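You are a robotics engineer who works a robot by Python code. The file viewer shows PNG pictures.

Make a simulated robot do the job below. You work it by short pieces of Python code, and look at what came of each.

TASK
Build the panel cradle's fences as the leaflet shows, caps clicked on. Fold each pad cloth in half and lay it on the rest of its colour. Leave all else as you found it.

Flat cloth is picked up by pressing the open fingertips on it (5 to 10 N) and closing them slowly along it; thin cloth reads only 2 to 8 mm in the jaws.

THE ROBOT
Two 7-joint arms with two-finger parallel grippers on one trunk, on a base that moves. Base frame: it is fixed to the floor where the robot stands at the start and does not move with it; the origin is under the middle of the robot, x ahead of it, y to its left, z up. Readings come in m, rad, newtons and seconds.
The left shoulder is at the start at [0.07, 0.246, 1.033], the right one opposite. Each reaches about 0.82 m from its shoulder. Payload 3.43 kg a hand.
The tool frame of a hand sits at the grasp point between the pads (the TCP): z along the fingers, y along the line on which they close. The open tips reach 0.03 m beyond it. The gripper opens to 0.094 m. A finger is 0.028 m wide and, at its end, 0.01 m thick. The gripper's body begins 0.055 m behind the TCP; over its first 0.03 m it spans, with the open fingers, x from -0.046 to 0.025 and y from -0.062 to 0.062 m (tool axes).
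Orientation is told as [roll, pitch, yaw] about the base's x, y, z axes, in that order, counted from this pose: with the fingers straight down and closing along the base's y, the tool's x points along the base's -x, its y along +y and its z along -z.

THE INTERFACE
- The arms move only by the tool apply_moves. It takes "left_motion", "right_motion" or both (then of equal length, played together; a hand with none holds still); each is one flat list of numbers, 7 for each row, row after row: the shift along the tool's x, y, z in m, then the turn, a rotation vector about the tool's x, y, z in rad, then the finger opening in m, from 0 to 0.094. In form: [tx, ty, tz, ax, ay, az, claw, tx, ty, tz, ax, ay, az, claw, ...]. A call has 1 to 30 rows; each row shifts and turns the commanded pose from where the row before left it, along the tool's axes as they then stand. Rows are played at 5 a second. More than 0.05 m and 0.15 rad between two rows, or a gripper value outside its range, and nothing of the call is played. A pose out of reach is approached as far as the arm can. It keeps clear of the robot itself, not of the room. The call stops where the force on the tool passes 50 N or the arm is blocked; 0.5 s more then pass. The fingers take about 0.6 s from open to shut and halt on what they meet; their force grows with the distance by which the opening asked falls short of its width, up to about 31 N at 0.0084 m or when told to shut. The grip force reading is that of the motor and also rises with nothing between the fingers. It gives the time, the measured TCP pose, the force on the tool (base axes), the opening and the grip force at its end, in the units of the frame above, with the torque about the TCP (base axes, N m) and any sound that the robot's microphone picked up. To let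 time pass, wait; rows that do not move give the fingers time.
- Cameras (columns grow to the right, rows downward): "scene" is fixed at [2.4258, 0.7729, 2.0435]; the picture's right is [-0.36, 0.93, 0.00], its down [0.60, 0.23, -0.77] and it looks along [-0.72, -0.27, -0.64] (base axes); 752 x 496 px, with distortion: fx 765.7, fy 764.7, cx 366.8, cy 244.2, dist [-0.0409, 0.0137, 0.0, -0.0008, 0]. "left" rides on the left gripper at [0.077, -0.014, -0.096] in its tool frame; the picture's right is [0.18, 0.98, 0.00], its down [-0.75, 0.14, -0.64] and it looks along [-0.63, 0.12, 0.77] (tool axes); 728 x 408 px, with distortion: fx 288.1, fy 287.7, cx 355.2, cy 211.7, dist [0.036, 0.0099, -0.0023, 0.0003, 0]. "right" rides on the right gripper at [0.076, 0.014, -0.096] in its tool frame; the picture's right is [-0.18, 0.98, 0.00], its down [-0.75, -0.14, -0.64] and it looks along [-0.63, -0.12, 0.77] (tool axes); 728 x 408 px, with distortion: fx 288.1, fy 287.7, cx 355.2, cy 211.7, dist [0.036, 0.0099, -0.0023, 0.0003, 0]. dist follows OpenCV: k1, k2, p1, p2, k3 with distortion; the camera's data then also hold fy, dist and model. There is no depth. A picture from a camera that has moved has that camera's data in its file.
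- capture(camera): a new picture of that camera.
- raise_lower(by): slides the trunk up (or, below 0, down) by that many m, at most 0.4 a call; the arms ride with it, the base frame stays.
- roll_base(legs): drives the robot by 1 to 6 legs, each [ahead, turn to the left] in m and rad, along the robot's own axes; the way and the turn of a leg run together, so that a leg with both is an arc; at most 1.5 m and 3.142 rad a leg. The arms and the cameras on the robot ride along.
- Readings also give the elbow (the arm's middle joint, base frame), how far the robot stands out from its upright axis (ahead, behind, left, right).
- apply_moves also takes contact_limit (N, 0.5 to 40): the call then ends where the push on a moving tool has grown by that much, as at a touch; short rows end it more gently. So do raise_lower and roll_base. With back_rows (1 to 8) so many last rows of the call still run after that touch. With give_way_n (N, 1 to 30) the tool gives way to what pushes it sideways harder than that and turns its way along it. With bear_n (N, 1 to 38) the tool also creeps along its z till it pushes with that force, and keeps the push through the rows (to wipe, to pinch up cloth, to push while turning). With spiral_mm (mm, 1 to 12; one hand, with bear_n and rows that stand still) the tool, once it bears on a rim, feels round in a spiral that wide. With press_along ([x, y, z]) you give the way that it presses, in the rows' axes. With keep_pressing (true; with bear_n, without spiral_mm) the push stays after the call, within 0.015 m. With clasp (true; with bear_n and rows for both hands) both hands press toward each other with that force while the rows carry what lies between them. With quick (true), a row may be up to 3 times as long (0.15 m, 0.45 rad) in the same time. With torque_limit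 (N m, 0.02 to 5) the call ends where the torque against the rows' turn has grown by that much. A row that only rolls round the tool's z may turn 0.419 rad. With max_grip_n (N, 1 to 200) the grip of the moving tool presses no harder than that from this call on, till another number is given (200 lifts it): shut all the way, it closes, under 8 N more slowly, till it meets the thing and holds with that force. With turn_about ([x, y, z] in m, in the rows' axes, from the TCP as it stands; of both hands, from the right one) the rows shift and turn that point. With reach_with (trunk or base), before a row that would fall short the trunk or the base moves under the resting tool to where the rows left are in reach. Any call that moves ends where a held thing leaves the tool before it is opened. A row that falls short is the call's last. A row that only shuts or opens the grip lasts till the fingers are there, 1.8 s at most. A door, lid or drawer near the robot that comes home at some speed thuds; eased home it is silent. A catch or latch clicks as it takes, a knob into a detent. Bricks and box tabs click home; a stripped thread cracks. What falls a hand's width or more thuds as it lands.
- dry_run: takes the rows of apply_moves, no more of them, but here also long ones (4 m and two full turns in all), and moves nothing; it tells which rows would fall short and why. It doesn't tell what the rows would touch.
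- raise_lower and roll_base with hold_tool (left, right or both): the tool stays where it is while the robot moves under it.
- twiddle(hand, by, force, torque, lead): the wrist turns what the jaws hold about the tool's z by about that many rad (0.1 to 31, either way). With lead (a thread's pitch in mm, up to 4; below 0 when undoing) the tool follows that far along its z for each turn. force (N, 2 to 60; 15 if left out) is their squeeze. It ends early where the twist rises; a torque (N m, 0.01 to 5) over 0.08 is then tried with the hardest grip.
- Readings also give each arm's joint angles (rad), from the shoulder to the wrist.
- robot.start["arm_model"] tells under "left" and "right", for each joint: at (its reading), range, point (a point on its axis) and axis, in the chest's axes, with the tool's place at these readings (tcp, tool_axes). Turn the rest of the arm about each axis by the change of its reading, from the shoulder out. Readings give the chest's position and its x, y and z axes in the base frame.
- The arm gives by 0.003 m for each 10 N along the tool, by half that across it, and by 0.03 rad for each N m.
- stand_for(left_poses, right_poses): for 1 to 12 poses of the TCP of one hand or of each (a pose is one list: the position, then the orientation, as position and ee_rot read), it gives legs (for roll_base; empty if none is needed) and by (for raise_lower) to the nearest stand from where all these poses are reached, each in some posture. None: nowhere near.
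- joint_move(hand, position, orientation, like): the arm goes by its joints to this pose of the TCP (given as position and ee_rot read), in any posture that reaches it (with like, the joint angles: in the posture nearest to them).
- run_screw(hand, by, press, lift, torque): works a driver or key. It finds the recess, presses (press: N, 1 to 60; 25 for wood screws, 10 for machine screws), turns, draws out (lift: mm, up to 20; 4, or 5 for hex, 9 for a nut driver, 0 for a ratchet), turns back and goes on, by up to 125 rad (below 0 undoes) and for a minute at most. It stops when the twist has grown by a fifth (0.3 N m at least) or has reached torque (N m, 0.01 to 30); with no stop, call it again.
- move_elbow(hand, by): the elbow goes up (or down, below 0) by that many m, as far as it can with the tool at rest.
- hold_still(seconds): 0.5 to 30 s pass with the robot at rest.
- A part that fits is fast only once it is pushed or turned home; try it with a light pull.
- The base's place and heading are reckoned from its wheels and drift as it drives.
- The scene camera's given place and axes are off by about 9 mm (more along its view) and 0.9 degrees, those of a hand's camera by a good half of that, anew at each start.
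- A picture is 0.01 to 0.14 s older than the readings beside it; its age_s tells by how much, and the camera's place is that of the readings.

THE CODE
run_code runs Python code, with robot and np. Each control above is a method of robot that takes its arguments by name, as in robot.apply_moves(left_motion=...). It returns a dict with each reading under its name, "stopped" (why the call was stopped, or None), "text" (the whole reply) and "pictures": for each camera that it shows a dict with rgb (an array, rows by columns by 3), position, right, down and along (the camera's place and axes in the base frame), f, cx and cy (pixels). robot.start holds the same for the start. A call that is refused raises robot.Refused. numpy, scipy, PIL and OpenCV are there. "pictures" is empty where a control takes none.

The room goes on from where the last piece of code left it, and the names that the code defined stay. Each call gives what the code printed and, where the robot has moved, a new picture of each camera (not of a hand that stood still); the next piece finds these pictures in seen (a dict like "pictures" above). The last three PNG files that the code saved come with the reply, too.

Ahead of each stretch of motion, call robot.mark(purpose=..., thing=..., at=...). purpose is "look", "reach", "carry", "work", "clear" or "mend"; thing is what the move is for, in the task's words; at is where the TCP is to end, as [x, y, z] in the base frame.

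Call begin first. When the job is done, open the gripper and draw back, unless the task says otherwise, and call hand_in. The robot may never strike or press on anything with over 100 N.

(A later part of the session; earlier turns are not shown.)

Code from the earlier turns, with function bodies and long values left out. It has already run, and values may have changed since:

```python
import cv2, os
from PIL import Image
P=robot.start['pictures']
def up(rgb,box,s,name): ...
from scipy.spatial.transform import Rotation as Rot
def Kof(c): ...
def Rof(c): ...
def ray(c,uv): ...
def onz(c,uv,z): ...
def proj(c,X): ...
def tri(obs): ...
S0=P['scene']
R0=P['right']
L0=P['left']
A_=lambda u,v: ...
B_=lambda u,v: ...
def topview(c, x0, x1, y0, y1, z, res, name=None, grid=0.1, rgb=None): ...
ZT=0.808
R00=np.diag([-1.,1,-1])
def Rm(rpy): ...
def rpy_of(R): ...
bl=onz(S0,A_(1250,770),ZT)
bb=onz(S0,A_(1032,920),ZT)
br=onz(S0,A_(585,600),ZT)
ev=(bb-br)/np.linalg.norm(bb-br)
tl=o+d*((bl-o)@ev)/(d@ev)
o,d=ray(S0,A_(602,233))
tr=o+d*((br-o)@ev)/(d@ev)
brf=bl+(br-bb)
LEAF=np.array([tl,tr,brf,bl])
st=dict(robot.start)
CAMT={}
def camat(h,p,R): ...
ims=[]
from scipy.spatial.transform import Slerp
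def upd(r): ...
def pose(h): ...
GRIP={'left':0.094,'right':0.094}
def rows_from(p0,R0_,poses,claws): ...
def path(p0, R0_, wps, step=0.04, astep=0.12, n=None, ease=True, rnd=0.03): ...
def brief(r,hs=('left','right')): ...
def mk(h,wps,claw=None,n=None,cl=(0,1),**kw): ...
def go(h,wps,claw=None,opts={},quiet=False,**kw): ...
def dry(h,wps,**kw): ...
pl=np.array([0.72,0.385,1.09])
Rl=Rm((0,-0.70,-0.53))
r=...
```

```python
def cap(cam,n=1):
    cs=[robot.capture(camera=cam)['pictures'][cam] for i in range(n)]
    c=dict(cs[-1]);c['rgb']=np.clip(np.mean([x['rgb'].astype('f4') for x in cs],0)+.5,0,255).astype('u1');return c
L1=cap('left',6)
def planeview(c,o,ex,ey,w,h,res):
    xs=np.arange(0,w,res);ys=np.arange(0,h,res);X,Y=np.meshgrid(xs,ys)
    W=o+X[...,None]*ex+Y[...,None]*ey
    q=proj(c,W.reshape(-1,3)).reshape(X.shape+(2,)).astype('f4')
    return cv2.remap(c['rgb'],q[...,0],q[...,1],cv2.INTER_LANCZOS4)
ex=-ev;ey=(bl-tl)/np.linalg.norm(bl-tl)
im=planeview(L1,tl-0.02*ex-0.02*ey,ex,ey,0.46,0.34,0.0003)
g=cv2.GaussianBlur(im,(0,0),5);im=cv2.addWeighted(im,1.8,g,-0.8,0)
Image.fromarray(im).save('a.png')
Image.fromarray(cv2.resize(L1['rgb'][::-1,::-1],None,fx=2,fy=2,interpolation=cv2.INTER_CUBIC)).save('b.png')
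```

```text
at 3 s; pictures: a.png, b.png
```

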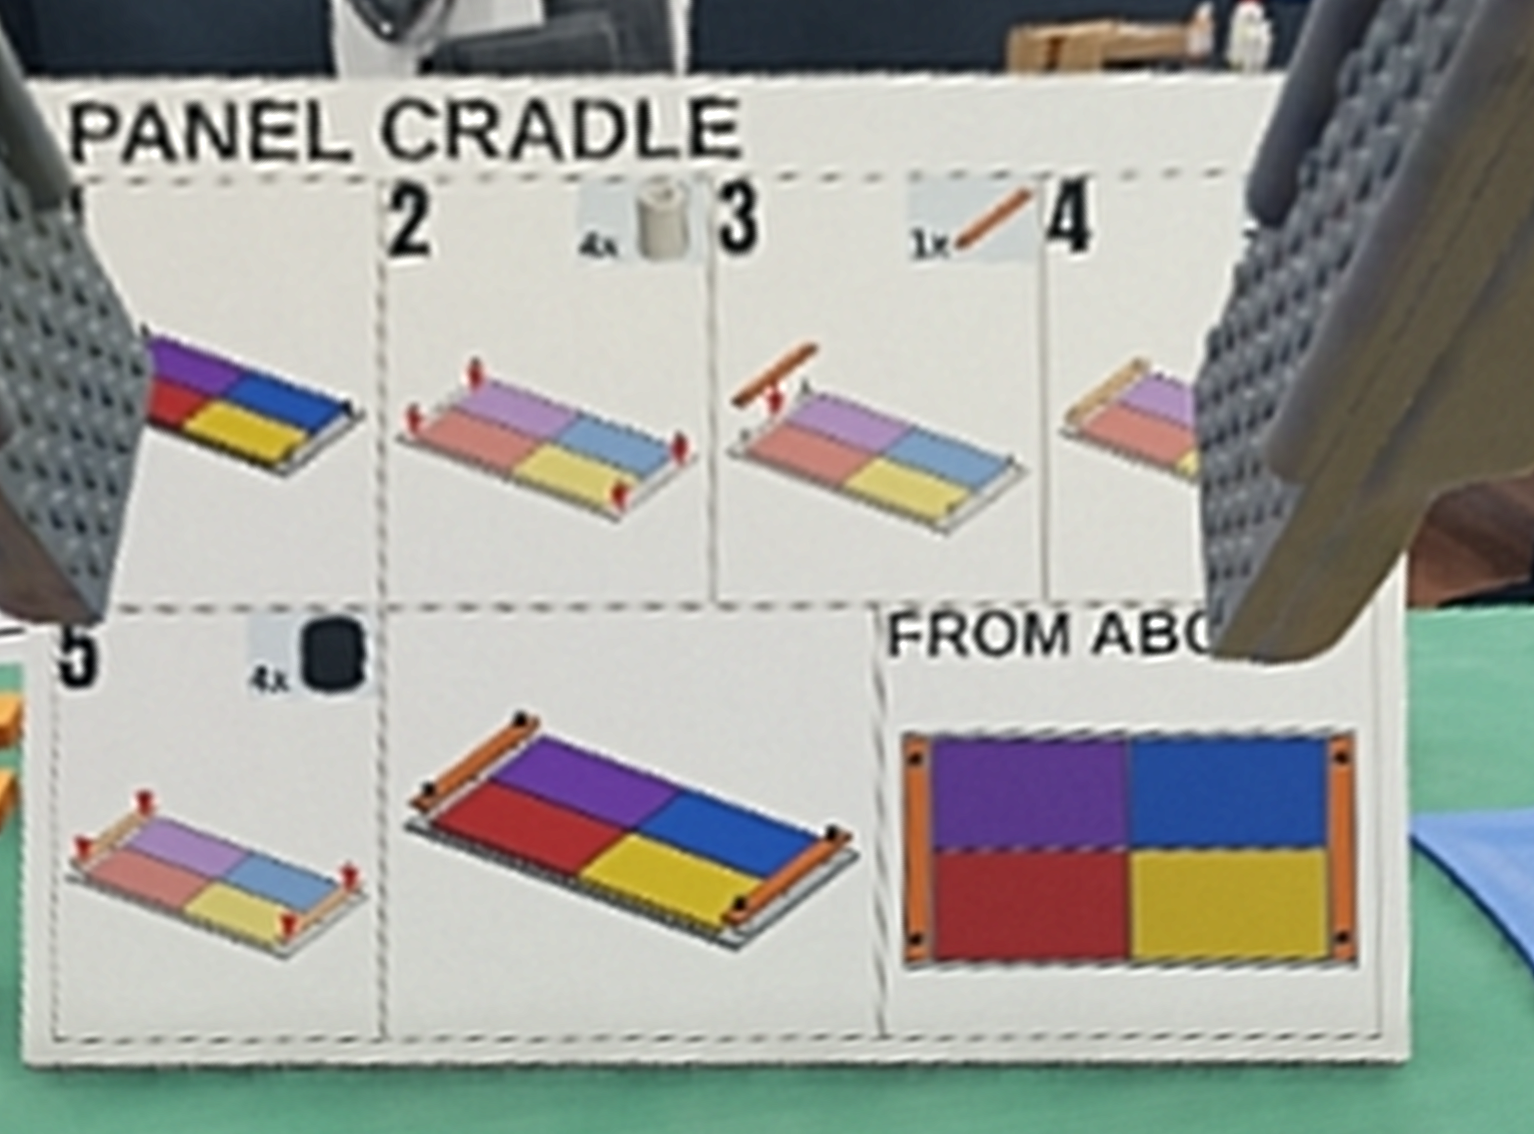

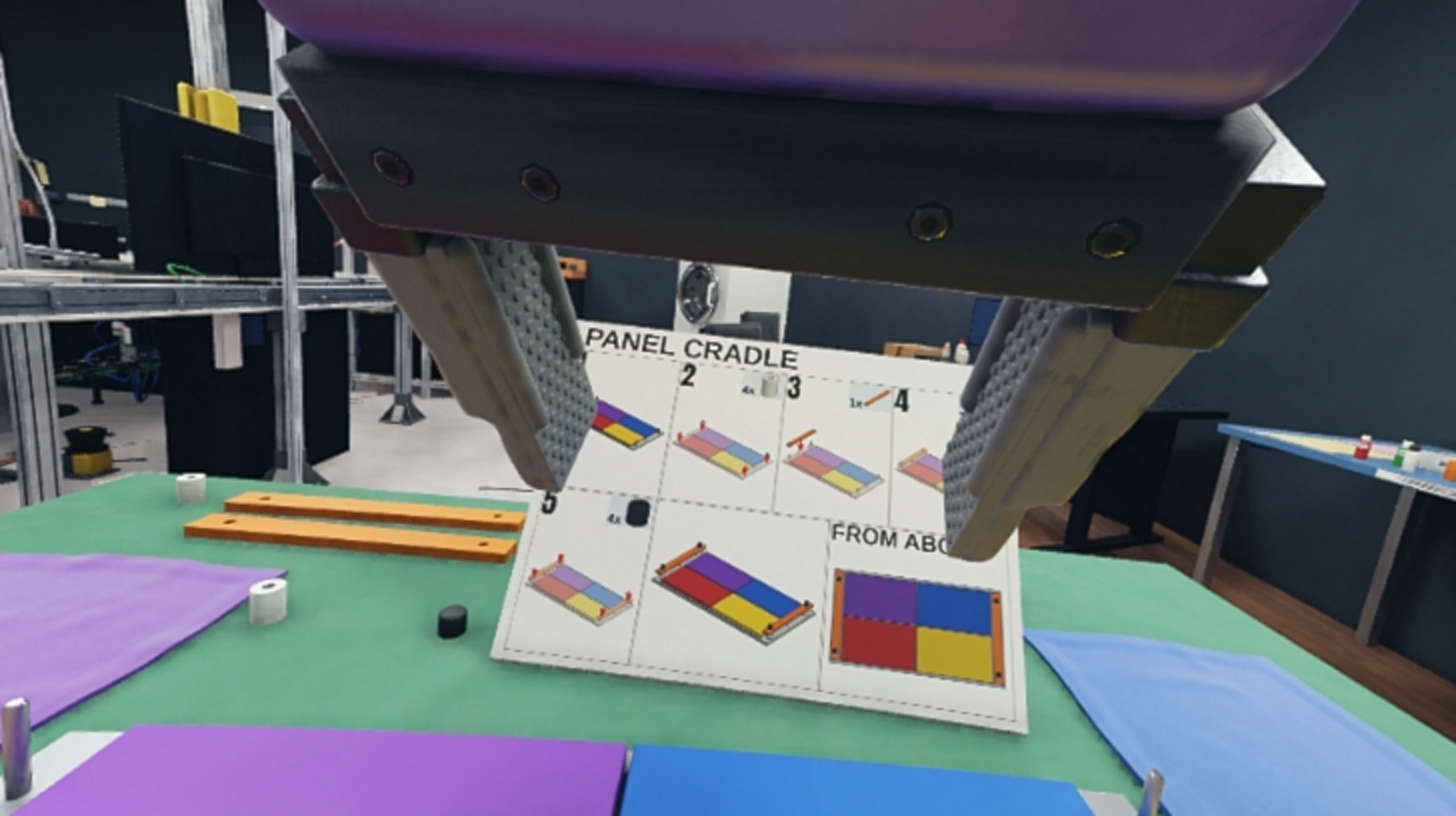

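```python
S1=cap('scene',8)
up(S1['rgb'],(250,0,570,180),4,'a.png')
up(L1['rgb'],(440,0,728,200),5,'b.png')
up(L1['rgb'],(0,0,300,200),5,'c.png')
print(st['text'])
```

```text
time: 2.9
left_position: [0.7195, 0.385, 1.0904]
left_ee_rot: [0.004, -0.7, -0.532]
left_ft_force: [1.1, 0.4, -1.7]
left_torque: [-0.14, -0.05, -0.05]
left_opening: 0.0941
left_grasp_force: 0.2
left_joint angles: [2.265, 0.311, -0.119, 0.599, 0.845, -1.398, -0.55]
left_elbow: [0.3, 0.338, 1.186]
right_position: [0.3899, -0.2451, 0.9237]
right_ee_rot: [-0.003, 0.004, 0.0]
right_ft_force: [-0.1, -0.1, 0.2]
right_torque: [0.01, -0.01, 0.0]
right_opening: 0.0941
right_grasp_force: 0.1
right_joint angles: [2.688, 1.028, 0.627, 2.229, 1.532, 1.634, -2.735]
right_elbow: [0.164, -0.485, 1.171]
left joints allow a turn about the tool's z of: [2.618, -3.491]
trunk travel left (down, up): [-0.613, 0.227]
robot x, y, heading: [0.0028, 0.0035, -0.002]
stands out: [0.77, 0.27, 0.5, 0.56]
chest position: [-0.0, 0.0, 1.0333]
chest axes: [[1.0, 0.0, 0.0001], [0.0, 1.0, 0.0], [-0.0001, 0.0, 1.0]]
at 3 s; pictures: a.png, b.png, c.png
```

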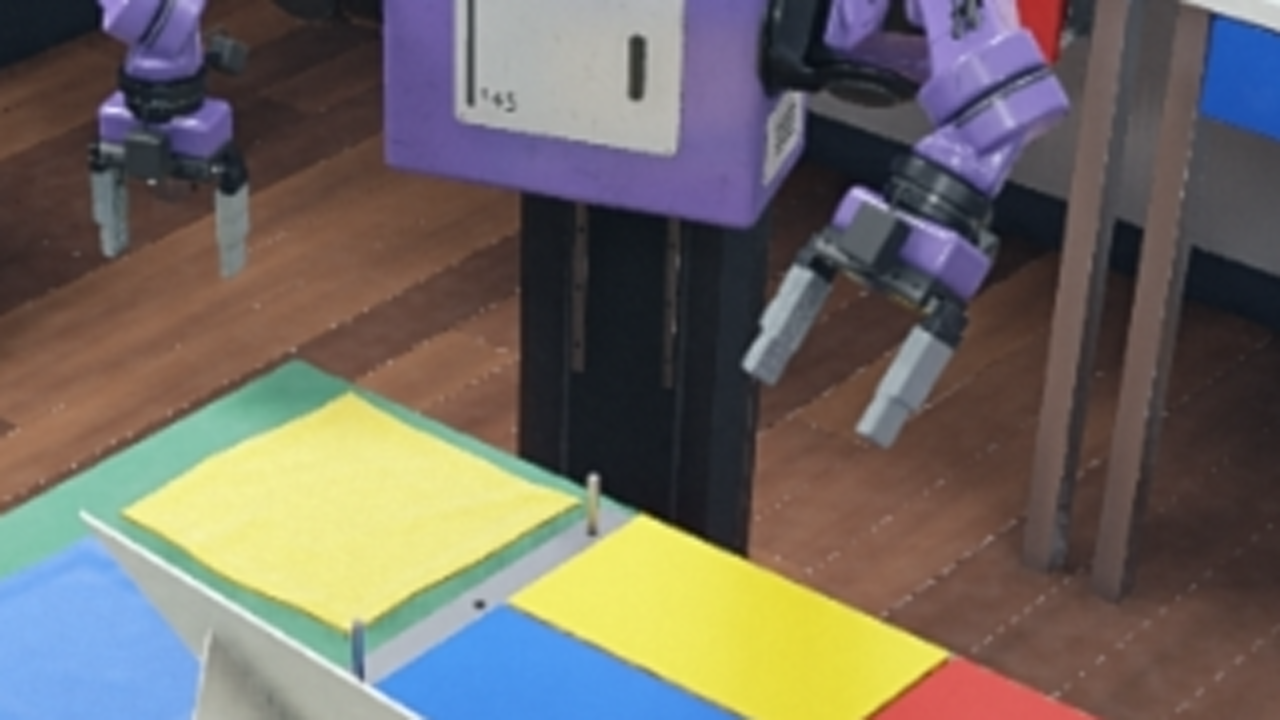

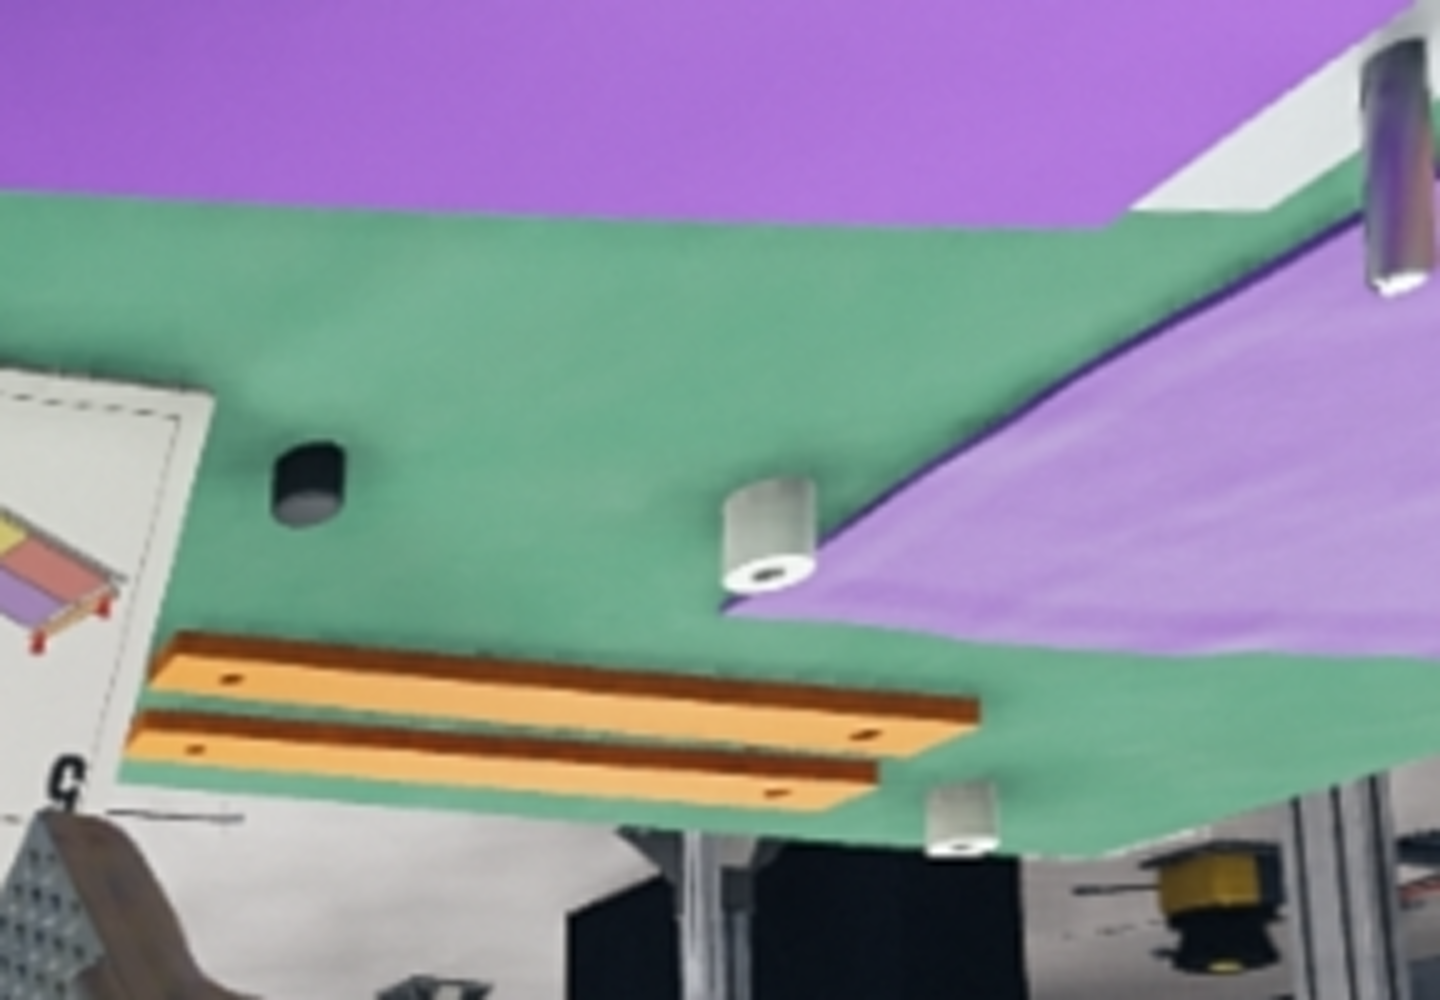

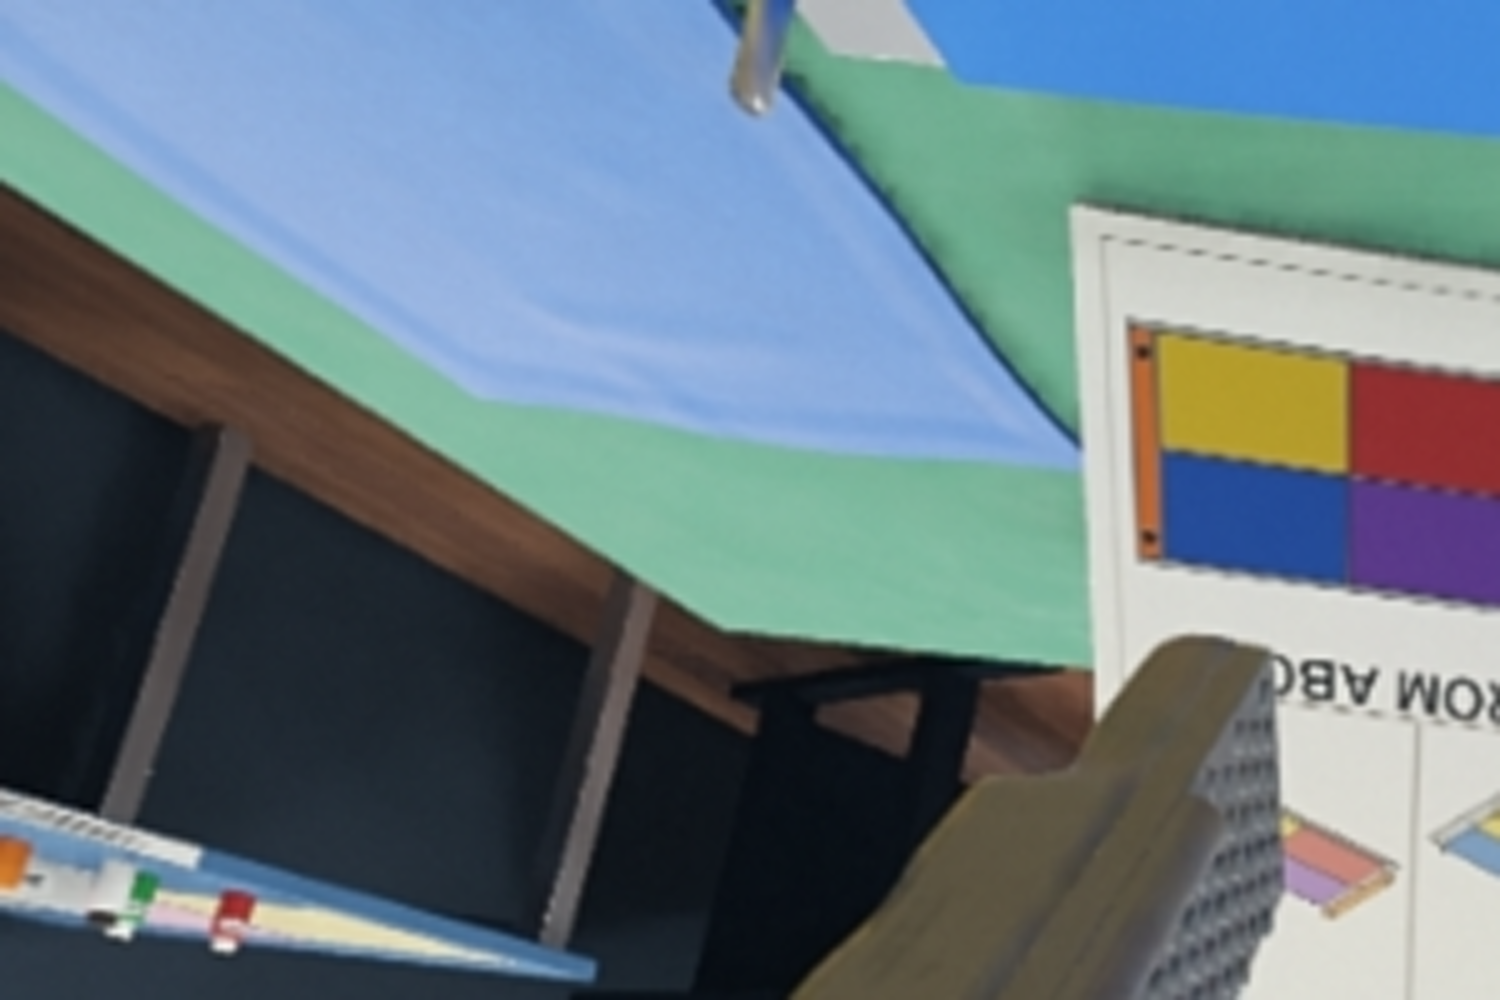

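```python
from scipy.optimize import least_squares
Lb=lambda u,v:(440+(u+.5)/5-.5,(v+.5)/5-.5)
Lc=lambda u,v:((u+.5)/5-.5,(v+.5)/5-.5)
Rr=lambda u,v:(364+(u+.5)/3-.5,(v+.5)/3-.5)
# views: name -> (kind, cam dict, stand)
VIEWS={'S':('scene',S1,0),'L0':('left',L0,0),'R0':('right',R0,0),'L1':('left',L1,0)}
OBS=[]  # (point, view, uv, sigma)
def ob(pt,view,uv,s=0.7): OBS.append((pt,view,np.array(uv,float),s))
for n,s,l in [('W2',B_(522,603),Lb(769,574)),('W1',B_(682,1054),Lb(962,847)),('K1',B_(318,497),Lb(308,510)),
 ('B1r',B_(219,648),Lb(232,680)),('B1l',B_(593,890),Lb(865,735)),('B2r',B_(154,730),Lb(196,750)),('B2l',B_(546,975),Lb(776,793)),
 ('pur_fr',B_(501,722),Lb(720,609)),('rest_fl',B_(603,455),Lb(1103,228)),('sLF',B_(672,399),Lb(1402,281)),('leaf_bl',A_(1250,770),Lb(215,395)),
 ('blu_fr',A_(349,397),Lc(482,401)),('t2',A_(38,498),Lc(725,629)),('sRF',A_(877,343),Lc(751,105)),('plate_fl',B_(652,513),Lb(1270,211))]:
    ob(n,'S',s);ob(n,'L1',l)
ob('sRF','R0',Rr(897,1120),1.5);ob('t1','S',A_(816,80));ob('t1','R0',Rr(328,14));ob('yel_nr','S',A_(873,112));ob('yel_nr','R0',Rr(635,187))
ob('t3','S',B_(1452,484));ob('t3','L0',(500+507/4,200+692/4))
SAMEZ=[['t1','t2','t3'],['B1r','B1l','B2r','B2l'],['W1','W2'],['sLF','sRF'],['pur_fr','blu_fr','yel_nr']]
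CORR={k:np.zeros(6) for k in('scene','left','right')}
DRIFT={0:np.zeros(3)}
def adj(c,e,d=None):
    # e: correction in camera axes; d: (dx,dy,dyaw,px,py) world = Rz(dyaw)(odom-p)+p+dxy
    W=Rof(c);p=np.array(c['position'])+W@e[:3];W=W@Rot.from_rotvec(e[3:]).as_matrix()
    if d is not None:
        Z=Rot.from_rotvec([0,0,d[2]]).as_matrix();p=Z@p+np.array([d[0],d[1],0]);W=Z@W
    o=dict(c);o.update(position=p,right=W[:,0],down=W[:,1],along=W[:,2]);return o
def V(name):
    k,c,s=VIEWS[name];return adj(c,CORR[k],DRIFT[s] if k!='scene' else None)
PTS={}
def ba(extra=None,show=True):
    names=sorted({o[0] for o in OBS if sum(1 for q in OBS if q[0]==o[0])>=2})
    stands=[s for s in DRIFT if s!=0]
    X0=[PTS[n] if n in PTS else tri([(V(o[1]),o[2]) for o in OBS if o[0]==n])[0] for n in names]
    x0=np.concatenate([CORR['scene'],CORR['left'],CORR['right']]+[DRIFT[s] for s in stands]+X0)
    byv={}
    for o in OBS:
        if o[0] in names: byv.setdefault(o[1],[]).append(o)
    def setx(x):
        for i,k in enumerate(('scene','left','right')):CORR[k]=x[6*i:6*i+6].copy()
        for i,s in enumerate(stands):DRIFT[s]=x[18+3*i:21+3*i].copy()
        for i,n in enumerate(names):PTS[n]=x[18+3*len(stands)+3*i:][:3].copy()
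    def f(x):
        setx(x);r=[]
        for v,os_ in byv.items():
            q=proj(V(v),[PTS[o[0]] for o in os_]);r+=list(((q-np.array([o[2] for o in os_]))/np.array([o[3] for o in os_])[:,None]).ravel())
        r+=list(CORR['scene']/np.array([.005,.005,.009,.009,.009,.009]))
        for k in('left','right'):r+=list(CORR[k]/np.array([.003,.003,.004,.005,.005,.005]))
        for s in stands:r+=list(DRIFT[s]/np.array([.2,.2,.1]))
        for g in SAMEZ:
            g=[n for n in g if n in names]
            if len(g)>1: z=np.array([PTS[n][2] for n in g]);r+=list((z-z.mean())/0.0004)
        if extra: r+=list(extra())
        return np.array(r)
    s=least_squares(f,x0,loss='soft_l1',f_scale=2,x_scale=0.001);setx(s.x)
    if show:
        print('cost',s.cost,{k:v for k,v in CORR.items()},DRIFT)
        for n in names:print(n,PTS[n],[(o[1],np.round(proj(V(o[1]),PTS[n])[0]-o[2],1).tolist()) for o in OBS if o[0]==n])
ba()
Sc=V('S')
def symx(p1,p2):
    f=lambda x:np.r_[proj(Sc,[x[0],-x[1],x[2]])[0]-p1,proj(Sc,[x[0],x[1],x[2]])[0]-p2]
    return least_squares(f,[0.1,0.13,0.9]).x
print('chest front bottom',symx(np.array([347,40.]),np.array([437.5,56.5])))
for z in(0.85,0.8,0.7):print(onz(Sc,(380,48),z),onz(Sc,(428,57),z))
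```

```text
cost 5.660513739638742 {'scene': array([ 0.    ,  0.0013, -0.0004, -0.0073,  0.0055,  0.0011]), 'left': array([-0.    , -0.0029, -0.0017,  0.0012,  0.0026,  0.0074]), 'right': array([-0.0003,  0.0029, -0.003 , -0.0035,  0.0008,  0.0038])} {0: array([0., 0., 0.])}
B1l [1.3425 0.6827 0.8074] [('S', [-0.2, 0.0]), ('L1', [0.1, -0.1])]
B1r [1.2424 0.4445 0.8074] [('S', [-0.2, -0.0]), ('L1', [0.1, -0.1])]
B2l [1.4059 0.673  0.8074] [('S', [-0.0, -0.0]), ('L1', [0.0, 0.1])]
B2r [1.3153 0.4311 0.8074] [('S', [0.0, -0.0]), ('L1', [-0.0, 0.1])]
K1 [1.1066 0.4627 0.8131] [('S', [0.1, 0.0]), ('L1', [-0.0, 0.0])]
W1 [1.4438 0.7484 0.8235] [('S', [-0.1, -0.0]), ('L1', [0.1, 0.1])]
W2 [1.1626 0.5993 0.8235] [('S', [0.0, 0.1]), ('L1', [-0.0, -0.1])]
blu_fr [ 0.9012 -0.2867  0.7997] [('S', [-0.2, -0.2]), ('L1', [0.2, -0.4])]
leaf_bl [1.0569 0.4321 0.7992] [('S', [0.5, 0.1]), ('L1', [-0.3, 0.0])]
plate_fl [1.0431 0.6519 0.8075] [('S', [0.3, -0.0]), ('L1', [-0.1, -0.0])]
pur_fr [1.2338 0.6068 0.7995] [('S', [-0.2, -0.2]), ('L1', [0.2, 0.3])]
rest_fl [1.0183 0.6145 0.8213] [('S', [0.1, -0.0]), ('L1', [-0.0, -0.0])]
sLF [0.9992 0.6467 0.8592] [('S', [-0.2, 0.3]), ('L1', [0.0, -0.1])]
sRF [0.7841 0.0742 0.859 ] [('S', [0.2, -0.4]), ('L1', [0.0, -0.0]), ('R0', [-0.3, 1.0])]
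t1 [ 0.3474 -0.161   0.793 ] [('S', [0.2, -0.1]), ('R0', [-0.0, 0.0])]
t2 [ 1.0775 -0.4293  0.793 ] [('S', [0.1, 0.3]), ('L1', [-0.2, 0.1])]
t3 [0.8259 1.1065 0.793 ] [('S', [0.0, -0.0]), ('L0', [-0.0, 0.0])]
yel_nr [ 0.3938 -0.0923  0.7996] [('S', [-0.3, 0.3]), ('R0', [0.0, -0.0])]
chest front bottom [0.1306 0.1638 0.8723]
[ 0.1007 -0.0524  0.85  ] [0.1062 0.1237 0.85  ]
[ 0.0032 -0.087   0.8   ] [0.0089 0.0965 0.8   ]
[-0.1918 -0.1562  0.7   ] [-0.1856  0.042   0.7   ]
at 3 s; pictures: none, as the robot has not moved
```

```python
ZT=0.796
TO=np.r_[(PTS['t1']+PTS['t3'])[:2]/2,0];dv=PTS['t3']-PTS['t1'];TYAW=np.arctan2(dv[1],dv[0])-np.pi/2
RT=Rot.from_rotvec([0,0,TYAW]).as_matrix()
toT=lambda X:(np.array(X)-TO)@RT
toW=lambda U:np.array(U,float)@RT.T+TO
print(TO,TYAW)
M={}
for n,p,z in [('W1',B_(682,1054),.8235),('W2',B_(522,603),.8235),('W3',A_(779,864),.8235),('W4',A_(501,535),.8235),
 ('K1',B_(318,497),.813),('K2',A_(962,977),.813),('K3',A_(463,665),.813),('K4',A_(431,601),.813),
 ('B1r',B_(219,648),.8074),('B1l',B_(593,890),.8074),('B2r',B_(154,730),.8074),('B2l',B_(546,975),.8074),
 ('sLF',B_(672,399),.859),('sLN',B_(886,204),.859),('sRF',A_(877,343),.859),('sRN',A_(1113,196),.859),
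 ('lf_bl',A_(1250,770),.799),('lf_bbl',A_(1032,920),.799),('lf_bbr',A_(585,600),.799),('lf_tl',A_(1093,530),1.056),('lf_tr',A_(602,233),1.056),
 ('t1',A_(816,80),.793),('t2',A_(38,498),.793),('t3',B_(1452,484),.793),('t4',(561,479),.793),('legA',(197,381),0),('legB',(627,468),0)]:
    M[n]=toT(onz(Sc,p,z));print(n,M[n])
def topT(c,u0,u1,v0,v1,z,res,name=None,grid=0.1):
    d=dict(c);d['position']=toT(c['position'])
    for k in('right','down','along'):d[k]=np.array(c[k])@RT
    return topview(d,u0,u1,v0,v1,z,res,name,grid)
topT(Sc,-0.05,0.85,-0.72,0.72,0.799,0.001,'a.png')
print('robot',toT([0,0,0]))
for n,p in dict(post=(1.1,2.07,0),leg=(1.57,2.11,0),x=(0.73,-1.74,0),b=(-0.86,0.3,0),b1=(-0.757,-1.21,0)).items():print(n,toT(p))
for p in [Lc(725,629),Lc(640,575),Lc(225,430),Lc(735,690),Lc(1060,670),Lb(700,830),Lb(620,830),Lb(1300,797),Lb(1210,850),Lb(420,985),Lb(240,818)]:print(p,toT(onz(V('L1'),p,0)))
```

```text
[0.5866 0.4728 0.    ] -0.36098433471521174
W1 [0.7046 0.5608 0.8235]
W2 [0.4941 0.3217 0.8235]
W3 [ 0.7238 -0.0116  0.8235]
W4 [ 0.6193 -0.3694  0.8235]
K1 [0.4902 0.174  0.813 ]
K2 [0.7142 0.1219 0.813 ]
K3 [ 0.7174 -0.2966  0.813 ]
K4 [ 0.688  -0.3614  0.813 ]
B1r [0.6234 0.2055 0.8074]
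B1l [0.6328 0.4636 0.8074]
B2r [0.6966 0.2183 0.8074]
B2l [0.6959 0.4768 0.8074]
sLF [0.3232 0.308  0.859 ]
sLN [0.0653 0.3074 0.859 ]
sRF [ 0.3275 -0.3021  0.859 ]
sRN [ 0.0669 -0.3051  0.859 ]
lf_bl [0.4547 0.1266 0.799 ]
lf_bbl [0.6425 0.1123 0.799 ]
lf_bbr [ 0.61   -0.3015  0.799 ]
lf_tl [0.5967 0.1117 1.056 ]
lf_tr [ 0.5647 -0.3044  1.056 ]
t1 [ 0.0011 -0.6774  0.793 ]
t2 [ 0.7772 -0.6721  0.793 ]
t3 [0.0003 0.6775 0.793 ]
t4 [0.7735 0.677  0.793 ]
legA [ 0.7276 -0.6159  0.    ]
legB [0.0706 0.6505 0.    ]
robot [-0.3818 -0.6495  0.    ]
post [-0.0838  1.6756  0.    ]
leg [0.3417 1.879  0.    ]
x [ 0.9157 -2.0195  0.    ]
b [-1.2924 -0.6726  0.    ]
b1 [-0.6627 -2.0489  0.    ]
(144.6, 125.4) [ 2.6317 -2.2614  0.    ]
(127.6, 114.6) [ 2.4358 -2.2627  0.    ]
(44.6, 85.6) [ 2.0993 -2.6051  0.    ]
(146.6, 137.6) [ 2.9483 -2.481   0.    ]
(211.6, 133.6) [ 2.6559 -1.626   0.    ]
(579.6, 165.6) [2.6318 1.827  0.    ]
(563.6, 165.6) [2.659  1.7101 0.    ]
(699.6, 159.0) [2.3493 2.4682 0.    ]
(681.6, 169.6) [2.5672 2.5673 0.    ]
(523.6, 196.6) [3.7574 1.9473 0.    ]
(487.6, 163.2) [2.7472 1.0737 0.    ]
at 3 s; pictures: a.png
```

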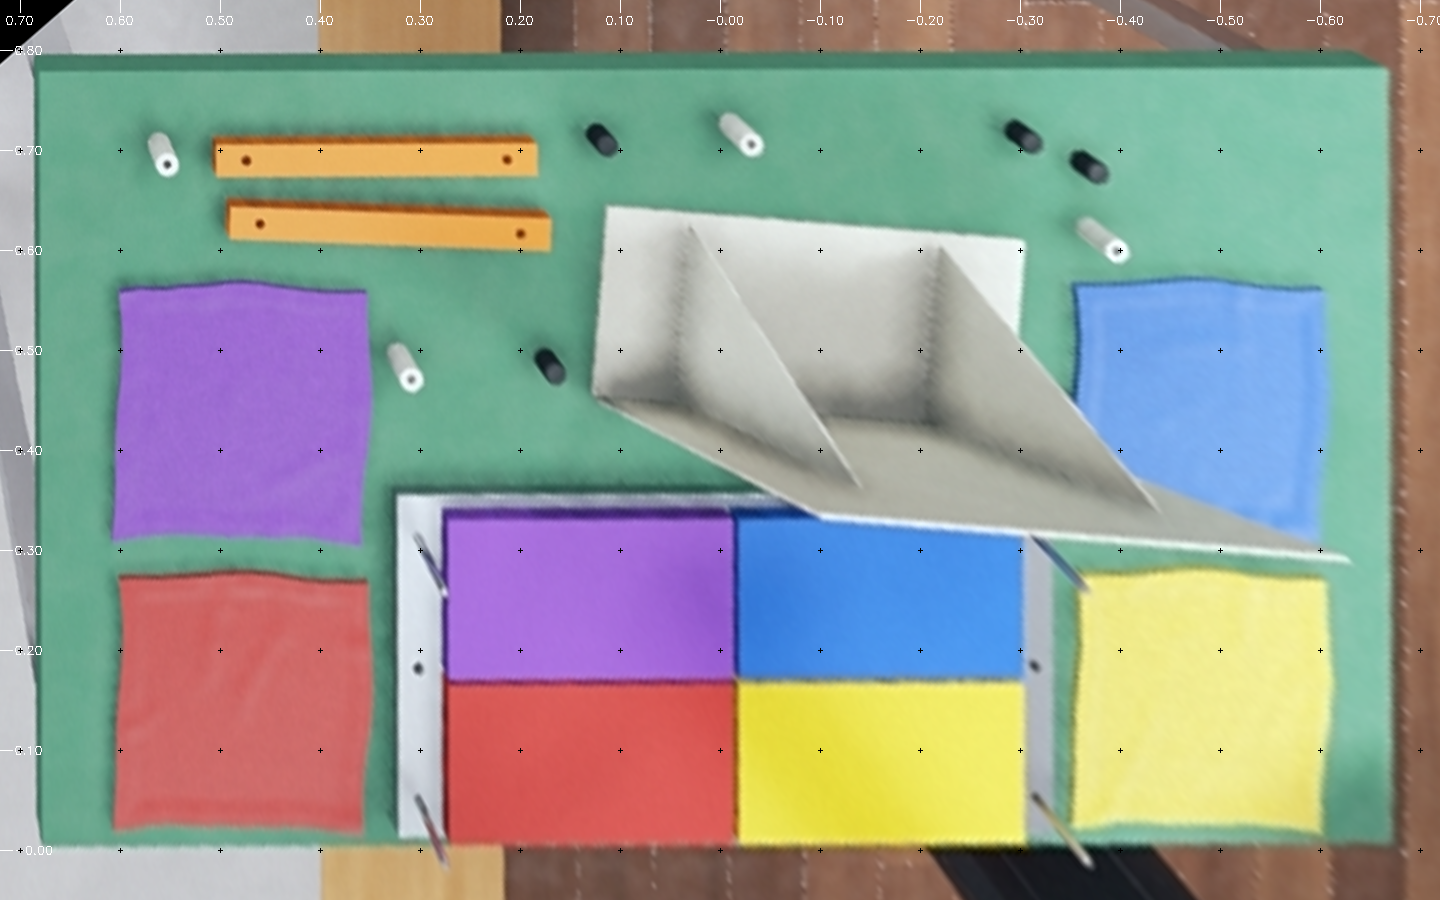

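```python
AM=robot.start['arm_model']
def rod(a,t):
    K=np.array([[0,-a[2],a[1]],[a[2],0,-a[0]],[-a[1],a[0],0]]);return np.eye(3)+np.sin(t)*K+(1-np.cos(t))*K@K
ARM={h:dict(at=np.array(m['at']),pt=np.array(m['point']),ax=np.array(m['axis'])/np.linalg.norm(m['axis'],axis=1)[:,None],rng=np.array(m['range']),tcp=np.array(m['tcp']),R=Rot.from_matrix(np.array(m['tool_axes']).T).as_matrix()) for h,m in AM.items()}
def fk(h,q):
    A=ARM[h];R=np.eye(3);t=np.zeros(3);pts=[];axs=[]
    for i in range(7):
        pts.append(R@A['pt'][i]+t);axs.append(R@A['ax'][i])
        Q=rod(A['ax'][i],q[i]-A['at'][i]);t=t+R@(A['pt'][i]-Q@A['pt'][i]);R=R@Q
    return R@A['tcp']+t,R@A['R'],np.array(pts),np.array(axs)
print(fk('left',st['left_joint angles'])[0]+st['chest position'],st['left_position'])
def ik(h,p,R,q0,it=80):
    q=np.array(q0,float);A=ARM[h]
    for k in range(it):
        x,Q,pts,axs=fk(h,q);e=np.r_[p-x,0.3*Rot.from_matrix(R@Q.T).as_rotvec()]
        if np.linalg.norm(e)<2e-4:break
        J=np.vstack([np.cross(axs,x-pts).T,0.3*axs.T])
        dq=J.T@np.linalg.solve(J@J.T+4e-4*np.eye(6),e);dq*=min(1,0.3/np.abs(dq).max())
        q=np.clip(q+dq,A['rng'][:,0]+0.02,A['rng'][:,1]-0.02)
    return q,np.linalg.norm(e),pts
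for h in ARM:
    _,_,pts,_=fk(h,ARM[h]['at']);print(h,np.linalg.norm(pts[3]-pts[1]),np.linalg.norm(pts[5]-pts[3]),np.linalg.norm(ARM[h]['tcp']-pts[5]))
    q=ARM[h]['at'].copy()
    for e in(0.035,0.2,0.4,0.6,2.0,2.5):
        q[3]=e;_,_,pts,_=fk(h,q);print(e,round(np.linalg.norm(pts[5]-pts[1]),4),end='; ')
    print()
r=robot.stand_for(right_poses=[list(toW([0.724,-0.012,0.83]))+[0,0,TYAW+np.pi/2]]);print(r['text'])
r=robot.stand_for(right_poses=[list(toW([0.62,-0.37,0.83]))+[0,0,TYAW],list(toW([0.327,-0.3,0.89]))+[0,0,TYAW]]);print(r['text'])
```

```text
[0.7196 0.3848 1.0906] [0.7195, 0.385, 1.0904]
left 0.2910420759958945 0.3358467061026503 0.1900002631577125
0.035 0.625; 0.2 0.6269; 0.4 0.6235; 0.6 0.6139; 2.0 0.3889; 2.5 0.2566; 
right 0.2910454775460357 0.33582242331327433 0.1900025789298661
0.035 0.625; 0.2 0.6269; 0.4 0.6234; 0.6 0.6138; 2.0 0.3889; 2.5 0.2566; 
legs: [[0.0, 0.785], [0.7425, 0.0], [0.0, -0.262]]
by: 0.0
legs: [[0.0, 0.464], [0.5031, 0.0], [0.0, -0.464]]
by: 0.1
at 3 s; pictures: scene
```

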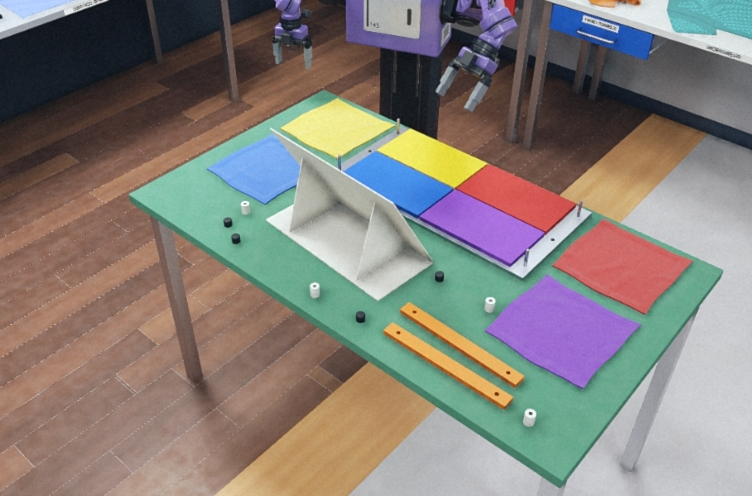

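```python
CUR=[0]  # current stand id
def Rz(a): return Rot.from_rotvec([0,0,a]).as_matrix()
def T2O(U,s=None):
    d=DRIFT[CUR[0] if s is None else s];return Rz(d[2]).T@(toW(U)-np.array([d[0],d[1],0]))
def O2T(X,s=None):
    d=DRIFT[CUR[0] if s is None else s];return toT(Rz(d[2])@np.array(X,float)+np.array([d[0],d[1],0]))
def RT2O(R): return Rz(TYAW-DRIFT[CUR[0]][2])@R
def RO2T(R): return Rz(TYAW-DRIFT[CUR[0]][2]).T@R
def HR(yaw,tilt=0,roll=0): return Rm((roll,-tilt,yaw))   # tilt>0: fingers point ahead along yaw
def baseT():
    x,y,a=st['robot x, y, heading'];p=O2T([x,y,0]);return np.array([p[0],p[1],a+DRIFT[CUR[0]][2]-TYAW])
def B2O(p,R):
    x,y,a=st['robot x, y, heading'];return Rz(a)@np.array(p,float)+[x,y,0],Rz(a)@R
def simlegs(b,legs):
    b=np.array(b,float);tr=[b.copy()]
    for d,t in legs:
        for i in range(40):
            b[:2]+=d/40*np.array([np.cos(b[2]+t/80),np.sin(b[2]+t/80)]);b[2]+=t/40;tr.append(b.copy())
    return np.array(tr)
LEGS=np.array([[0.05,-0.63],[0.05,0.63],[0.727,-0.625],[0.727,0.63]])
def legclear(tr,f=0.30,bk=0.27,w=0.29):
    m=9
    for b in tr:
        q=(LEGS-b[:2])@Rz(b[2])[:2,:2]
        dx=np.maximum(np.maximum(q[:,0]-f,-bk-q[:,0]),0);dy=np.maximum(np.abs(q[:,1])-w,0)
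        m=min(m,np.hypot(dx,dy).min()-0.025)
    return m
def mk2(wl,wr,cl=None,cr=None,n=None,**kw):
    if n is None: n=max(len(mk('left',wl,**kw)[0]),len(mk('right',wr,**kw)[0]))//7
    return mk('left',wl,cl,n=n,**kw),mk('right',wr,cr,n=n,**kw)
def go2(wl,wr,cl=None,cr=None,opts={},**kw):
    (a,ca),(b,cb)=mk2(wl,wr,cl,cr,**kw)
    for i in range(0,len(a),210):
        r=upd(robot.apply_moves(left_motion=a[i:i+210],right_motion=b[i:i+210],**opts))
        if r['stopped']:break
    GRIP['left']=ca;GRIP['right']=cb;brief(r);return r
def dry2(wl,wr,**kw):
    (a,ca),(b,cb)=mk2(wl,wr,**kw);r=robot.dry_run(left_motion=a[:210],right_motion=b[:210]);print(len(a)//7,'rows;',r['text']);return r
b0=baseT();print(b0)
def f(x):
    legs=[(-0.17,x[0]),(x[1],0),(0.2*x[2],x[2])];return simlegs(b0,legs)[-1]-[0.39,-1.13,np.pi/2]
x=least_squares(f,[-1.2,0.8,2.4]).x;legs1=[(-0.17,x[0]),(x[1],0),(0.2*x[2],x[2])];tr=simlegs(b0,legs1);print(legs1,legclear(tr),tr[::20])
# reach test of the right-end stand, done in the robot's own frame
def inrobot(b,U,R): return Rz(b[2]).T@(np.array(U,float)-[b[0],b[1],0]),Rz(b[2]).T@R
bR=np.array([0.39,-0.77,np.pi/2])
def tcp_for(g,R,d=0.018): return np.array(g,float)-d*R[:,2]
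def vdry(h,b,seq):
    wps=[B2O(*inrobot(b,U,R)) for U,R in seq];p,R=pose(h)
    rows=rows_from(p,R,wps,[0.05]*len(wps));r=robot.dry_run(**{h+'_motion':rows});print(h,r['text'])
Rw3=HR(np.pi/2-0.1,0.52);Rsf=HR(np.pi/2+0.45,0.52)
vdry('right',bR,[([0.76,-0.32,0.93],HR(np.pi/2,0.52)),(tcp_for([0.724,-0.08,0.86],Rw3),Rw3),(tcp_for([0.724,-0.012,0.813],Rw3),Rw3),([0.72,-0.40,0.93],Rw3),([0.5,-0.42,0.93],Rsf),(tcp_for([0.327,-0.302,0.89],Rsf),Rsf),(tcp_for([0.327,-0.302,0.83],Rsf),Rsf)])
Rw4=HR(np.pi/2-0.5,0.42);Rsn=HR(np.pi/2+0.1,0.42)
vdry('left',bR,[([0.19,-0.42,0.95],HR(np.pi/2,0.42)),(tcp_for([0.58,-0.42,0.88],Rw4),Rw4),(tcp_for([0.619,-0.369,0.813],Rw4),Rw4),([0.5,-0.42,0.93],Rw4),(tcp_for([0.067,-0.305,0.89],Rsn),Rsn),(tcp_for([0.067,-0.305,0.83],Rsn),Rsn)])
```

```text
[-0.3805 -0.6452  0.359 ]
[(-0.17, np.float64(-1.2097157089845176)), (np.float64(0.8720602516941637), 0), (np.float64(0.4843055402128396), np.float64(2.421527701064198))] 0.08336061717201829 [[-0.3805 -0.6452  0.359 ]
 [-0.464  -0.65   -0.2459]
 [-0.5355 -0.6063 -0.8507]
 [-0.2479 -0.9341 -0.8507]
 [ 0.0396 -1.2619 -0.8507]
 [ 0.2604 -1.3172  0.36  ]
 [ 0.39   -1.13    1.5708]]
right right hand would fall short: row 4, 5, 6 (row 4: joint 4 at its end (1 is at the shoulder); short by 0.03 m and 0.0 rad; another posture of the arm reaches the last pose; with reach_with the robot looks for a place from which the rows are in reach)
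left left hand would fall short: row 1, 2, 3 (row 1: joint 4 at its end (1 is at the shoulder); short by 0.034 m and 0.052 rad; another posture of the arm reaches the last pose; with reach_with the robot looks for a place from which the rows are in reach)
at 3 s; pictures: scene
```

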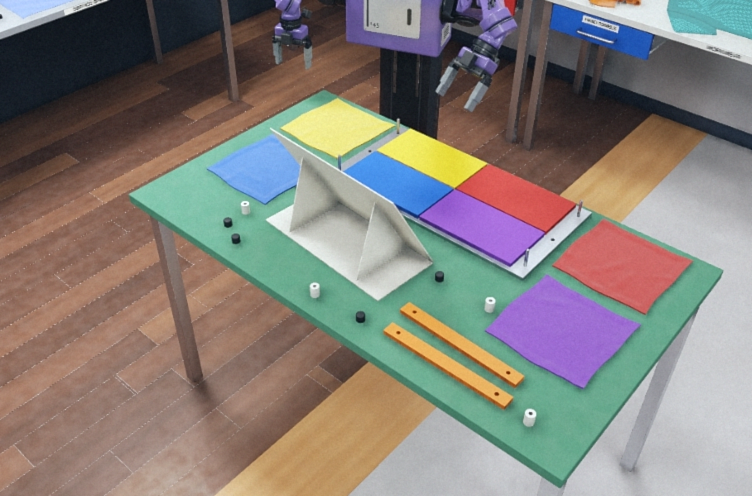

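```python
wl=[B2O([0.47,0.20,0.95],HR(-0.1,0.42))];wr=[B2O([0.47,-0.36,0.94],HR(-0.05,0.45))]
r=dry2(wl,wr)
if 'fall short' not in r['text']:
    robot.mark(purpose='reach',thing='spacer',at=list(wl[0][0]))
    go2(wl,wr,0.06,0.06)
    print(st['stands out'],st['left_elbow'],st['right_elbow'])
    robot.mark(purpose='reach',thing='spacer',at=list(toW([0.59,-0.66,0.95])))
    r=upd(robot.roll_base(legs=[[float(a),float(b)] for a,b in legs1]));print(r['text']);print(baseT())
```

```text
10 rows; every row is in reach
t 7.2 stopped: None
  left [0.4731 0.2019 0.95  ] [-0.004 -0.421 -0.101] F [1.6, -0.2, -0.8] T [0.04, 0.11, 0.04] open 0.0601 gf 0.0
  right [ 0.4721 -0.3578  0.9404] [ 0.    -0.445 -0.054] F [0.2, 0.7, 1.0] T [-0.09, 0.11, -0.02] open 0.0601 gf 0.1
  > left joints allow a turn about the tool's z of: [4.538, -2.094]
  > right joints allow a turn about the tool's z of: [5.934, 0.0]
[0.5, 0.27, 0.54, 0.6] [0.185, 0.462, 1.191] [0.111, -0.533, 1.062]
time: 21.0
left_position: [0.5336, -0.2262, 0.9501]
left_ee_rot: [-0.005, -0.417, 1.087]
left_ft_force: [0.4, 0.6, -0.8]
left_torque: [0.01, 0.01, 0.02]
left_opening: 0.0601
left_grasp_force: 0.0
left_joint angles: [2.613, 0.918, 0.738, 2.19, -1.056, -1.265, 1.33]
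left_elbow: [0.183, -0.396, 1.188]
right_position: [1.0524, -0.4358, 0.9397]
right_ee_rot: [0.0, -0.447, 1.136]
right_ft_force: [-0.2, 0.6, 0.5]
right_torque: [-0.13, -0.04, -0.01]
right_opening: 0.0601
right_grasp_force: 0.1
right_joint angles: [2.642, 1.485, 0.716, 2.171, 0.972, 1.632, -2.904]
right_elbow: [1.081, -0.837, 1.061]
trunk travel left (down, up): [-0.613, 0.227]
robot x, y, heading: [0.547, -0.7409, 1.189]
stands out: [0.5, 0.27, 0.54, 0.6]
chest position: [0.5449, -0.7407, 1.0332]
chest axes: [[0.3723, 0.9281, -0.0004], [-0.9281, 0.3723, -0.0001], [0.0, 0.0004, 1.0]]
cut short: leg 3
[ 0.3916 -1.1494  1.55  ]
at 21 s; pictures: scene, right, left
```

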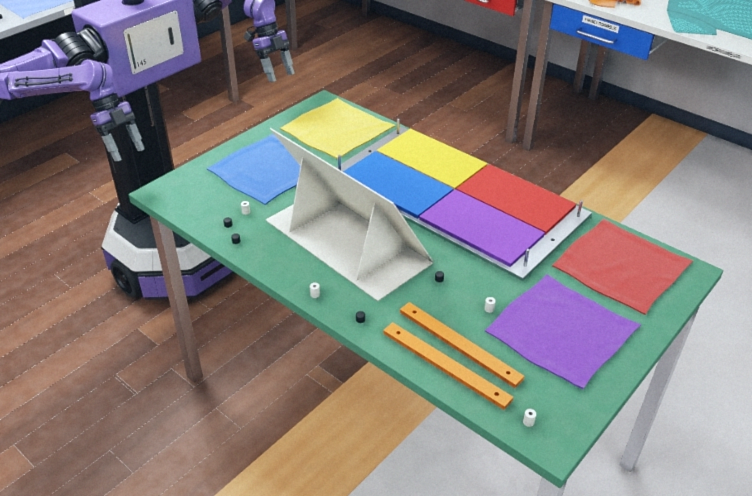

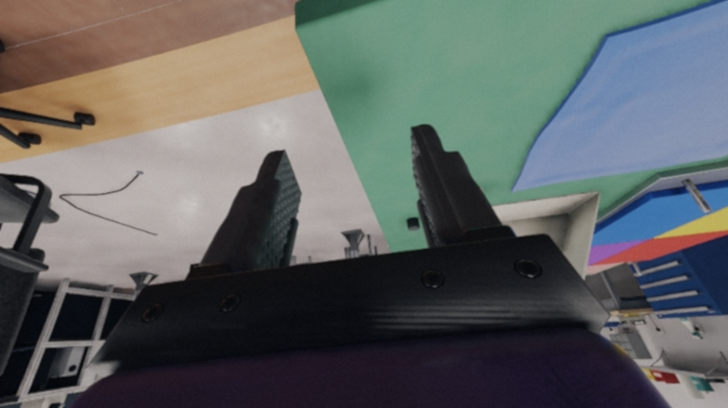

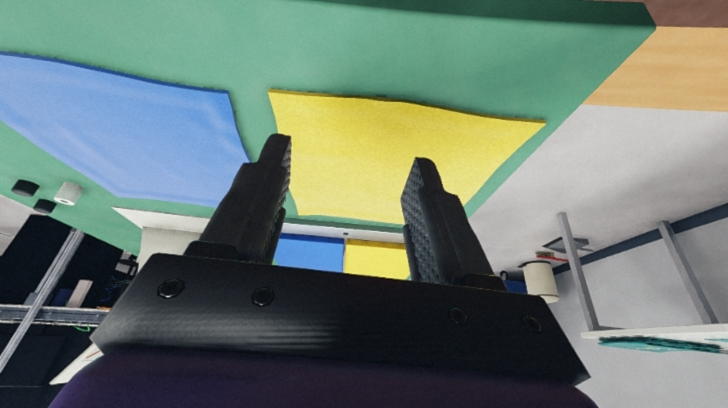

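```python
S2=cap('scene',4);L2=cap('left',4);R2=cap('right',4)
DRIFT[1]=np.zeros(3);CUR[0]=1
VIEWS['L2']=('left',L2,1);VIEWS['R2']=('right',R2,1);VIEWS['S2']=('scene',S2,0)
def grid_up(rgb,box,s,name=None,marks=None,gamma=1.0):
    x0,y0,x1,y1=box
    im=cv2.resize(rgb[y0:y1,x0:x1],None,fx=s,fy=s,interpolation=cv2.INTER_CUBIC)
    if gamma!=1: im=(255*(im/255.)**gamma).astype('u1')
    im=np.ascontiguousarray(im)
    for n,p in (marks or {}).items():
        q=(int(round((p[0]-x0+.5)*s-.5)),int(round((p[1]-y0+.5)*s-.5)))
        if -50<q[0]<im.shape[1]+50 and -50<q[1]<im.shape[0]+50:
            cv2.drawMarker(im,q,(255,0,0),0,9,1);cv2.putText(im,n,(q[0]+5,q[1]-5),0,0.45,(255,0,0),1)
    if name:Image.fromarray(im).save(name)
    return im
def marksof(v,D):
    c=V(v) if isinstance(v,str) else v;o={}
    for n,X in D.items():
        if (X-c['position'])@c['along']>0.02:o[n]=proj(c,X)[0]
    return o
MW={n:toW(u) for n,u in M.items()}
grid_up(L2['rgb'],(0,0,728,300),2,'a.png',marksof('L2',{**MW,**PTS}))
grid_up(R2['rgb'],(250,0,728,300),3,'b.png',marksof('R2',{**MW,**PTS}))
x,y,a=st['robot x, y, heading']
im=topT(V('S2'),-0.1,0.9,-1.65,-0.65,0.1,0.001,None)
b=baseT();cv2.circle(im,(int((-0.65-b[1])*1000),int((0.9-b[0])*1000)),270,(255,0,0),1);Image.fromarray(im).save('c.png')
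```

```text
at 21 s; pictures: a.png, b.png, c.png
```

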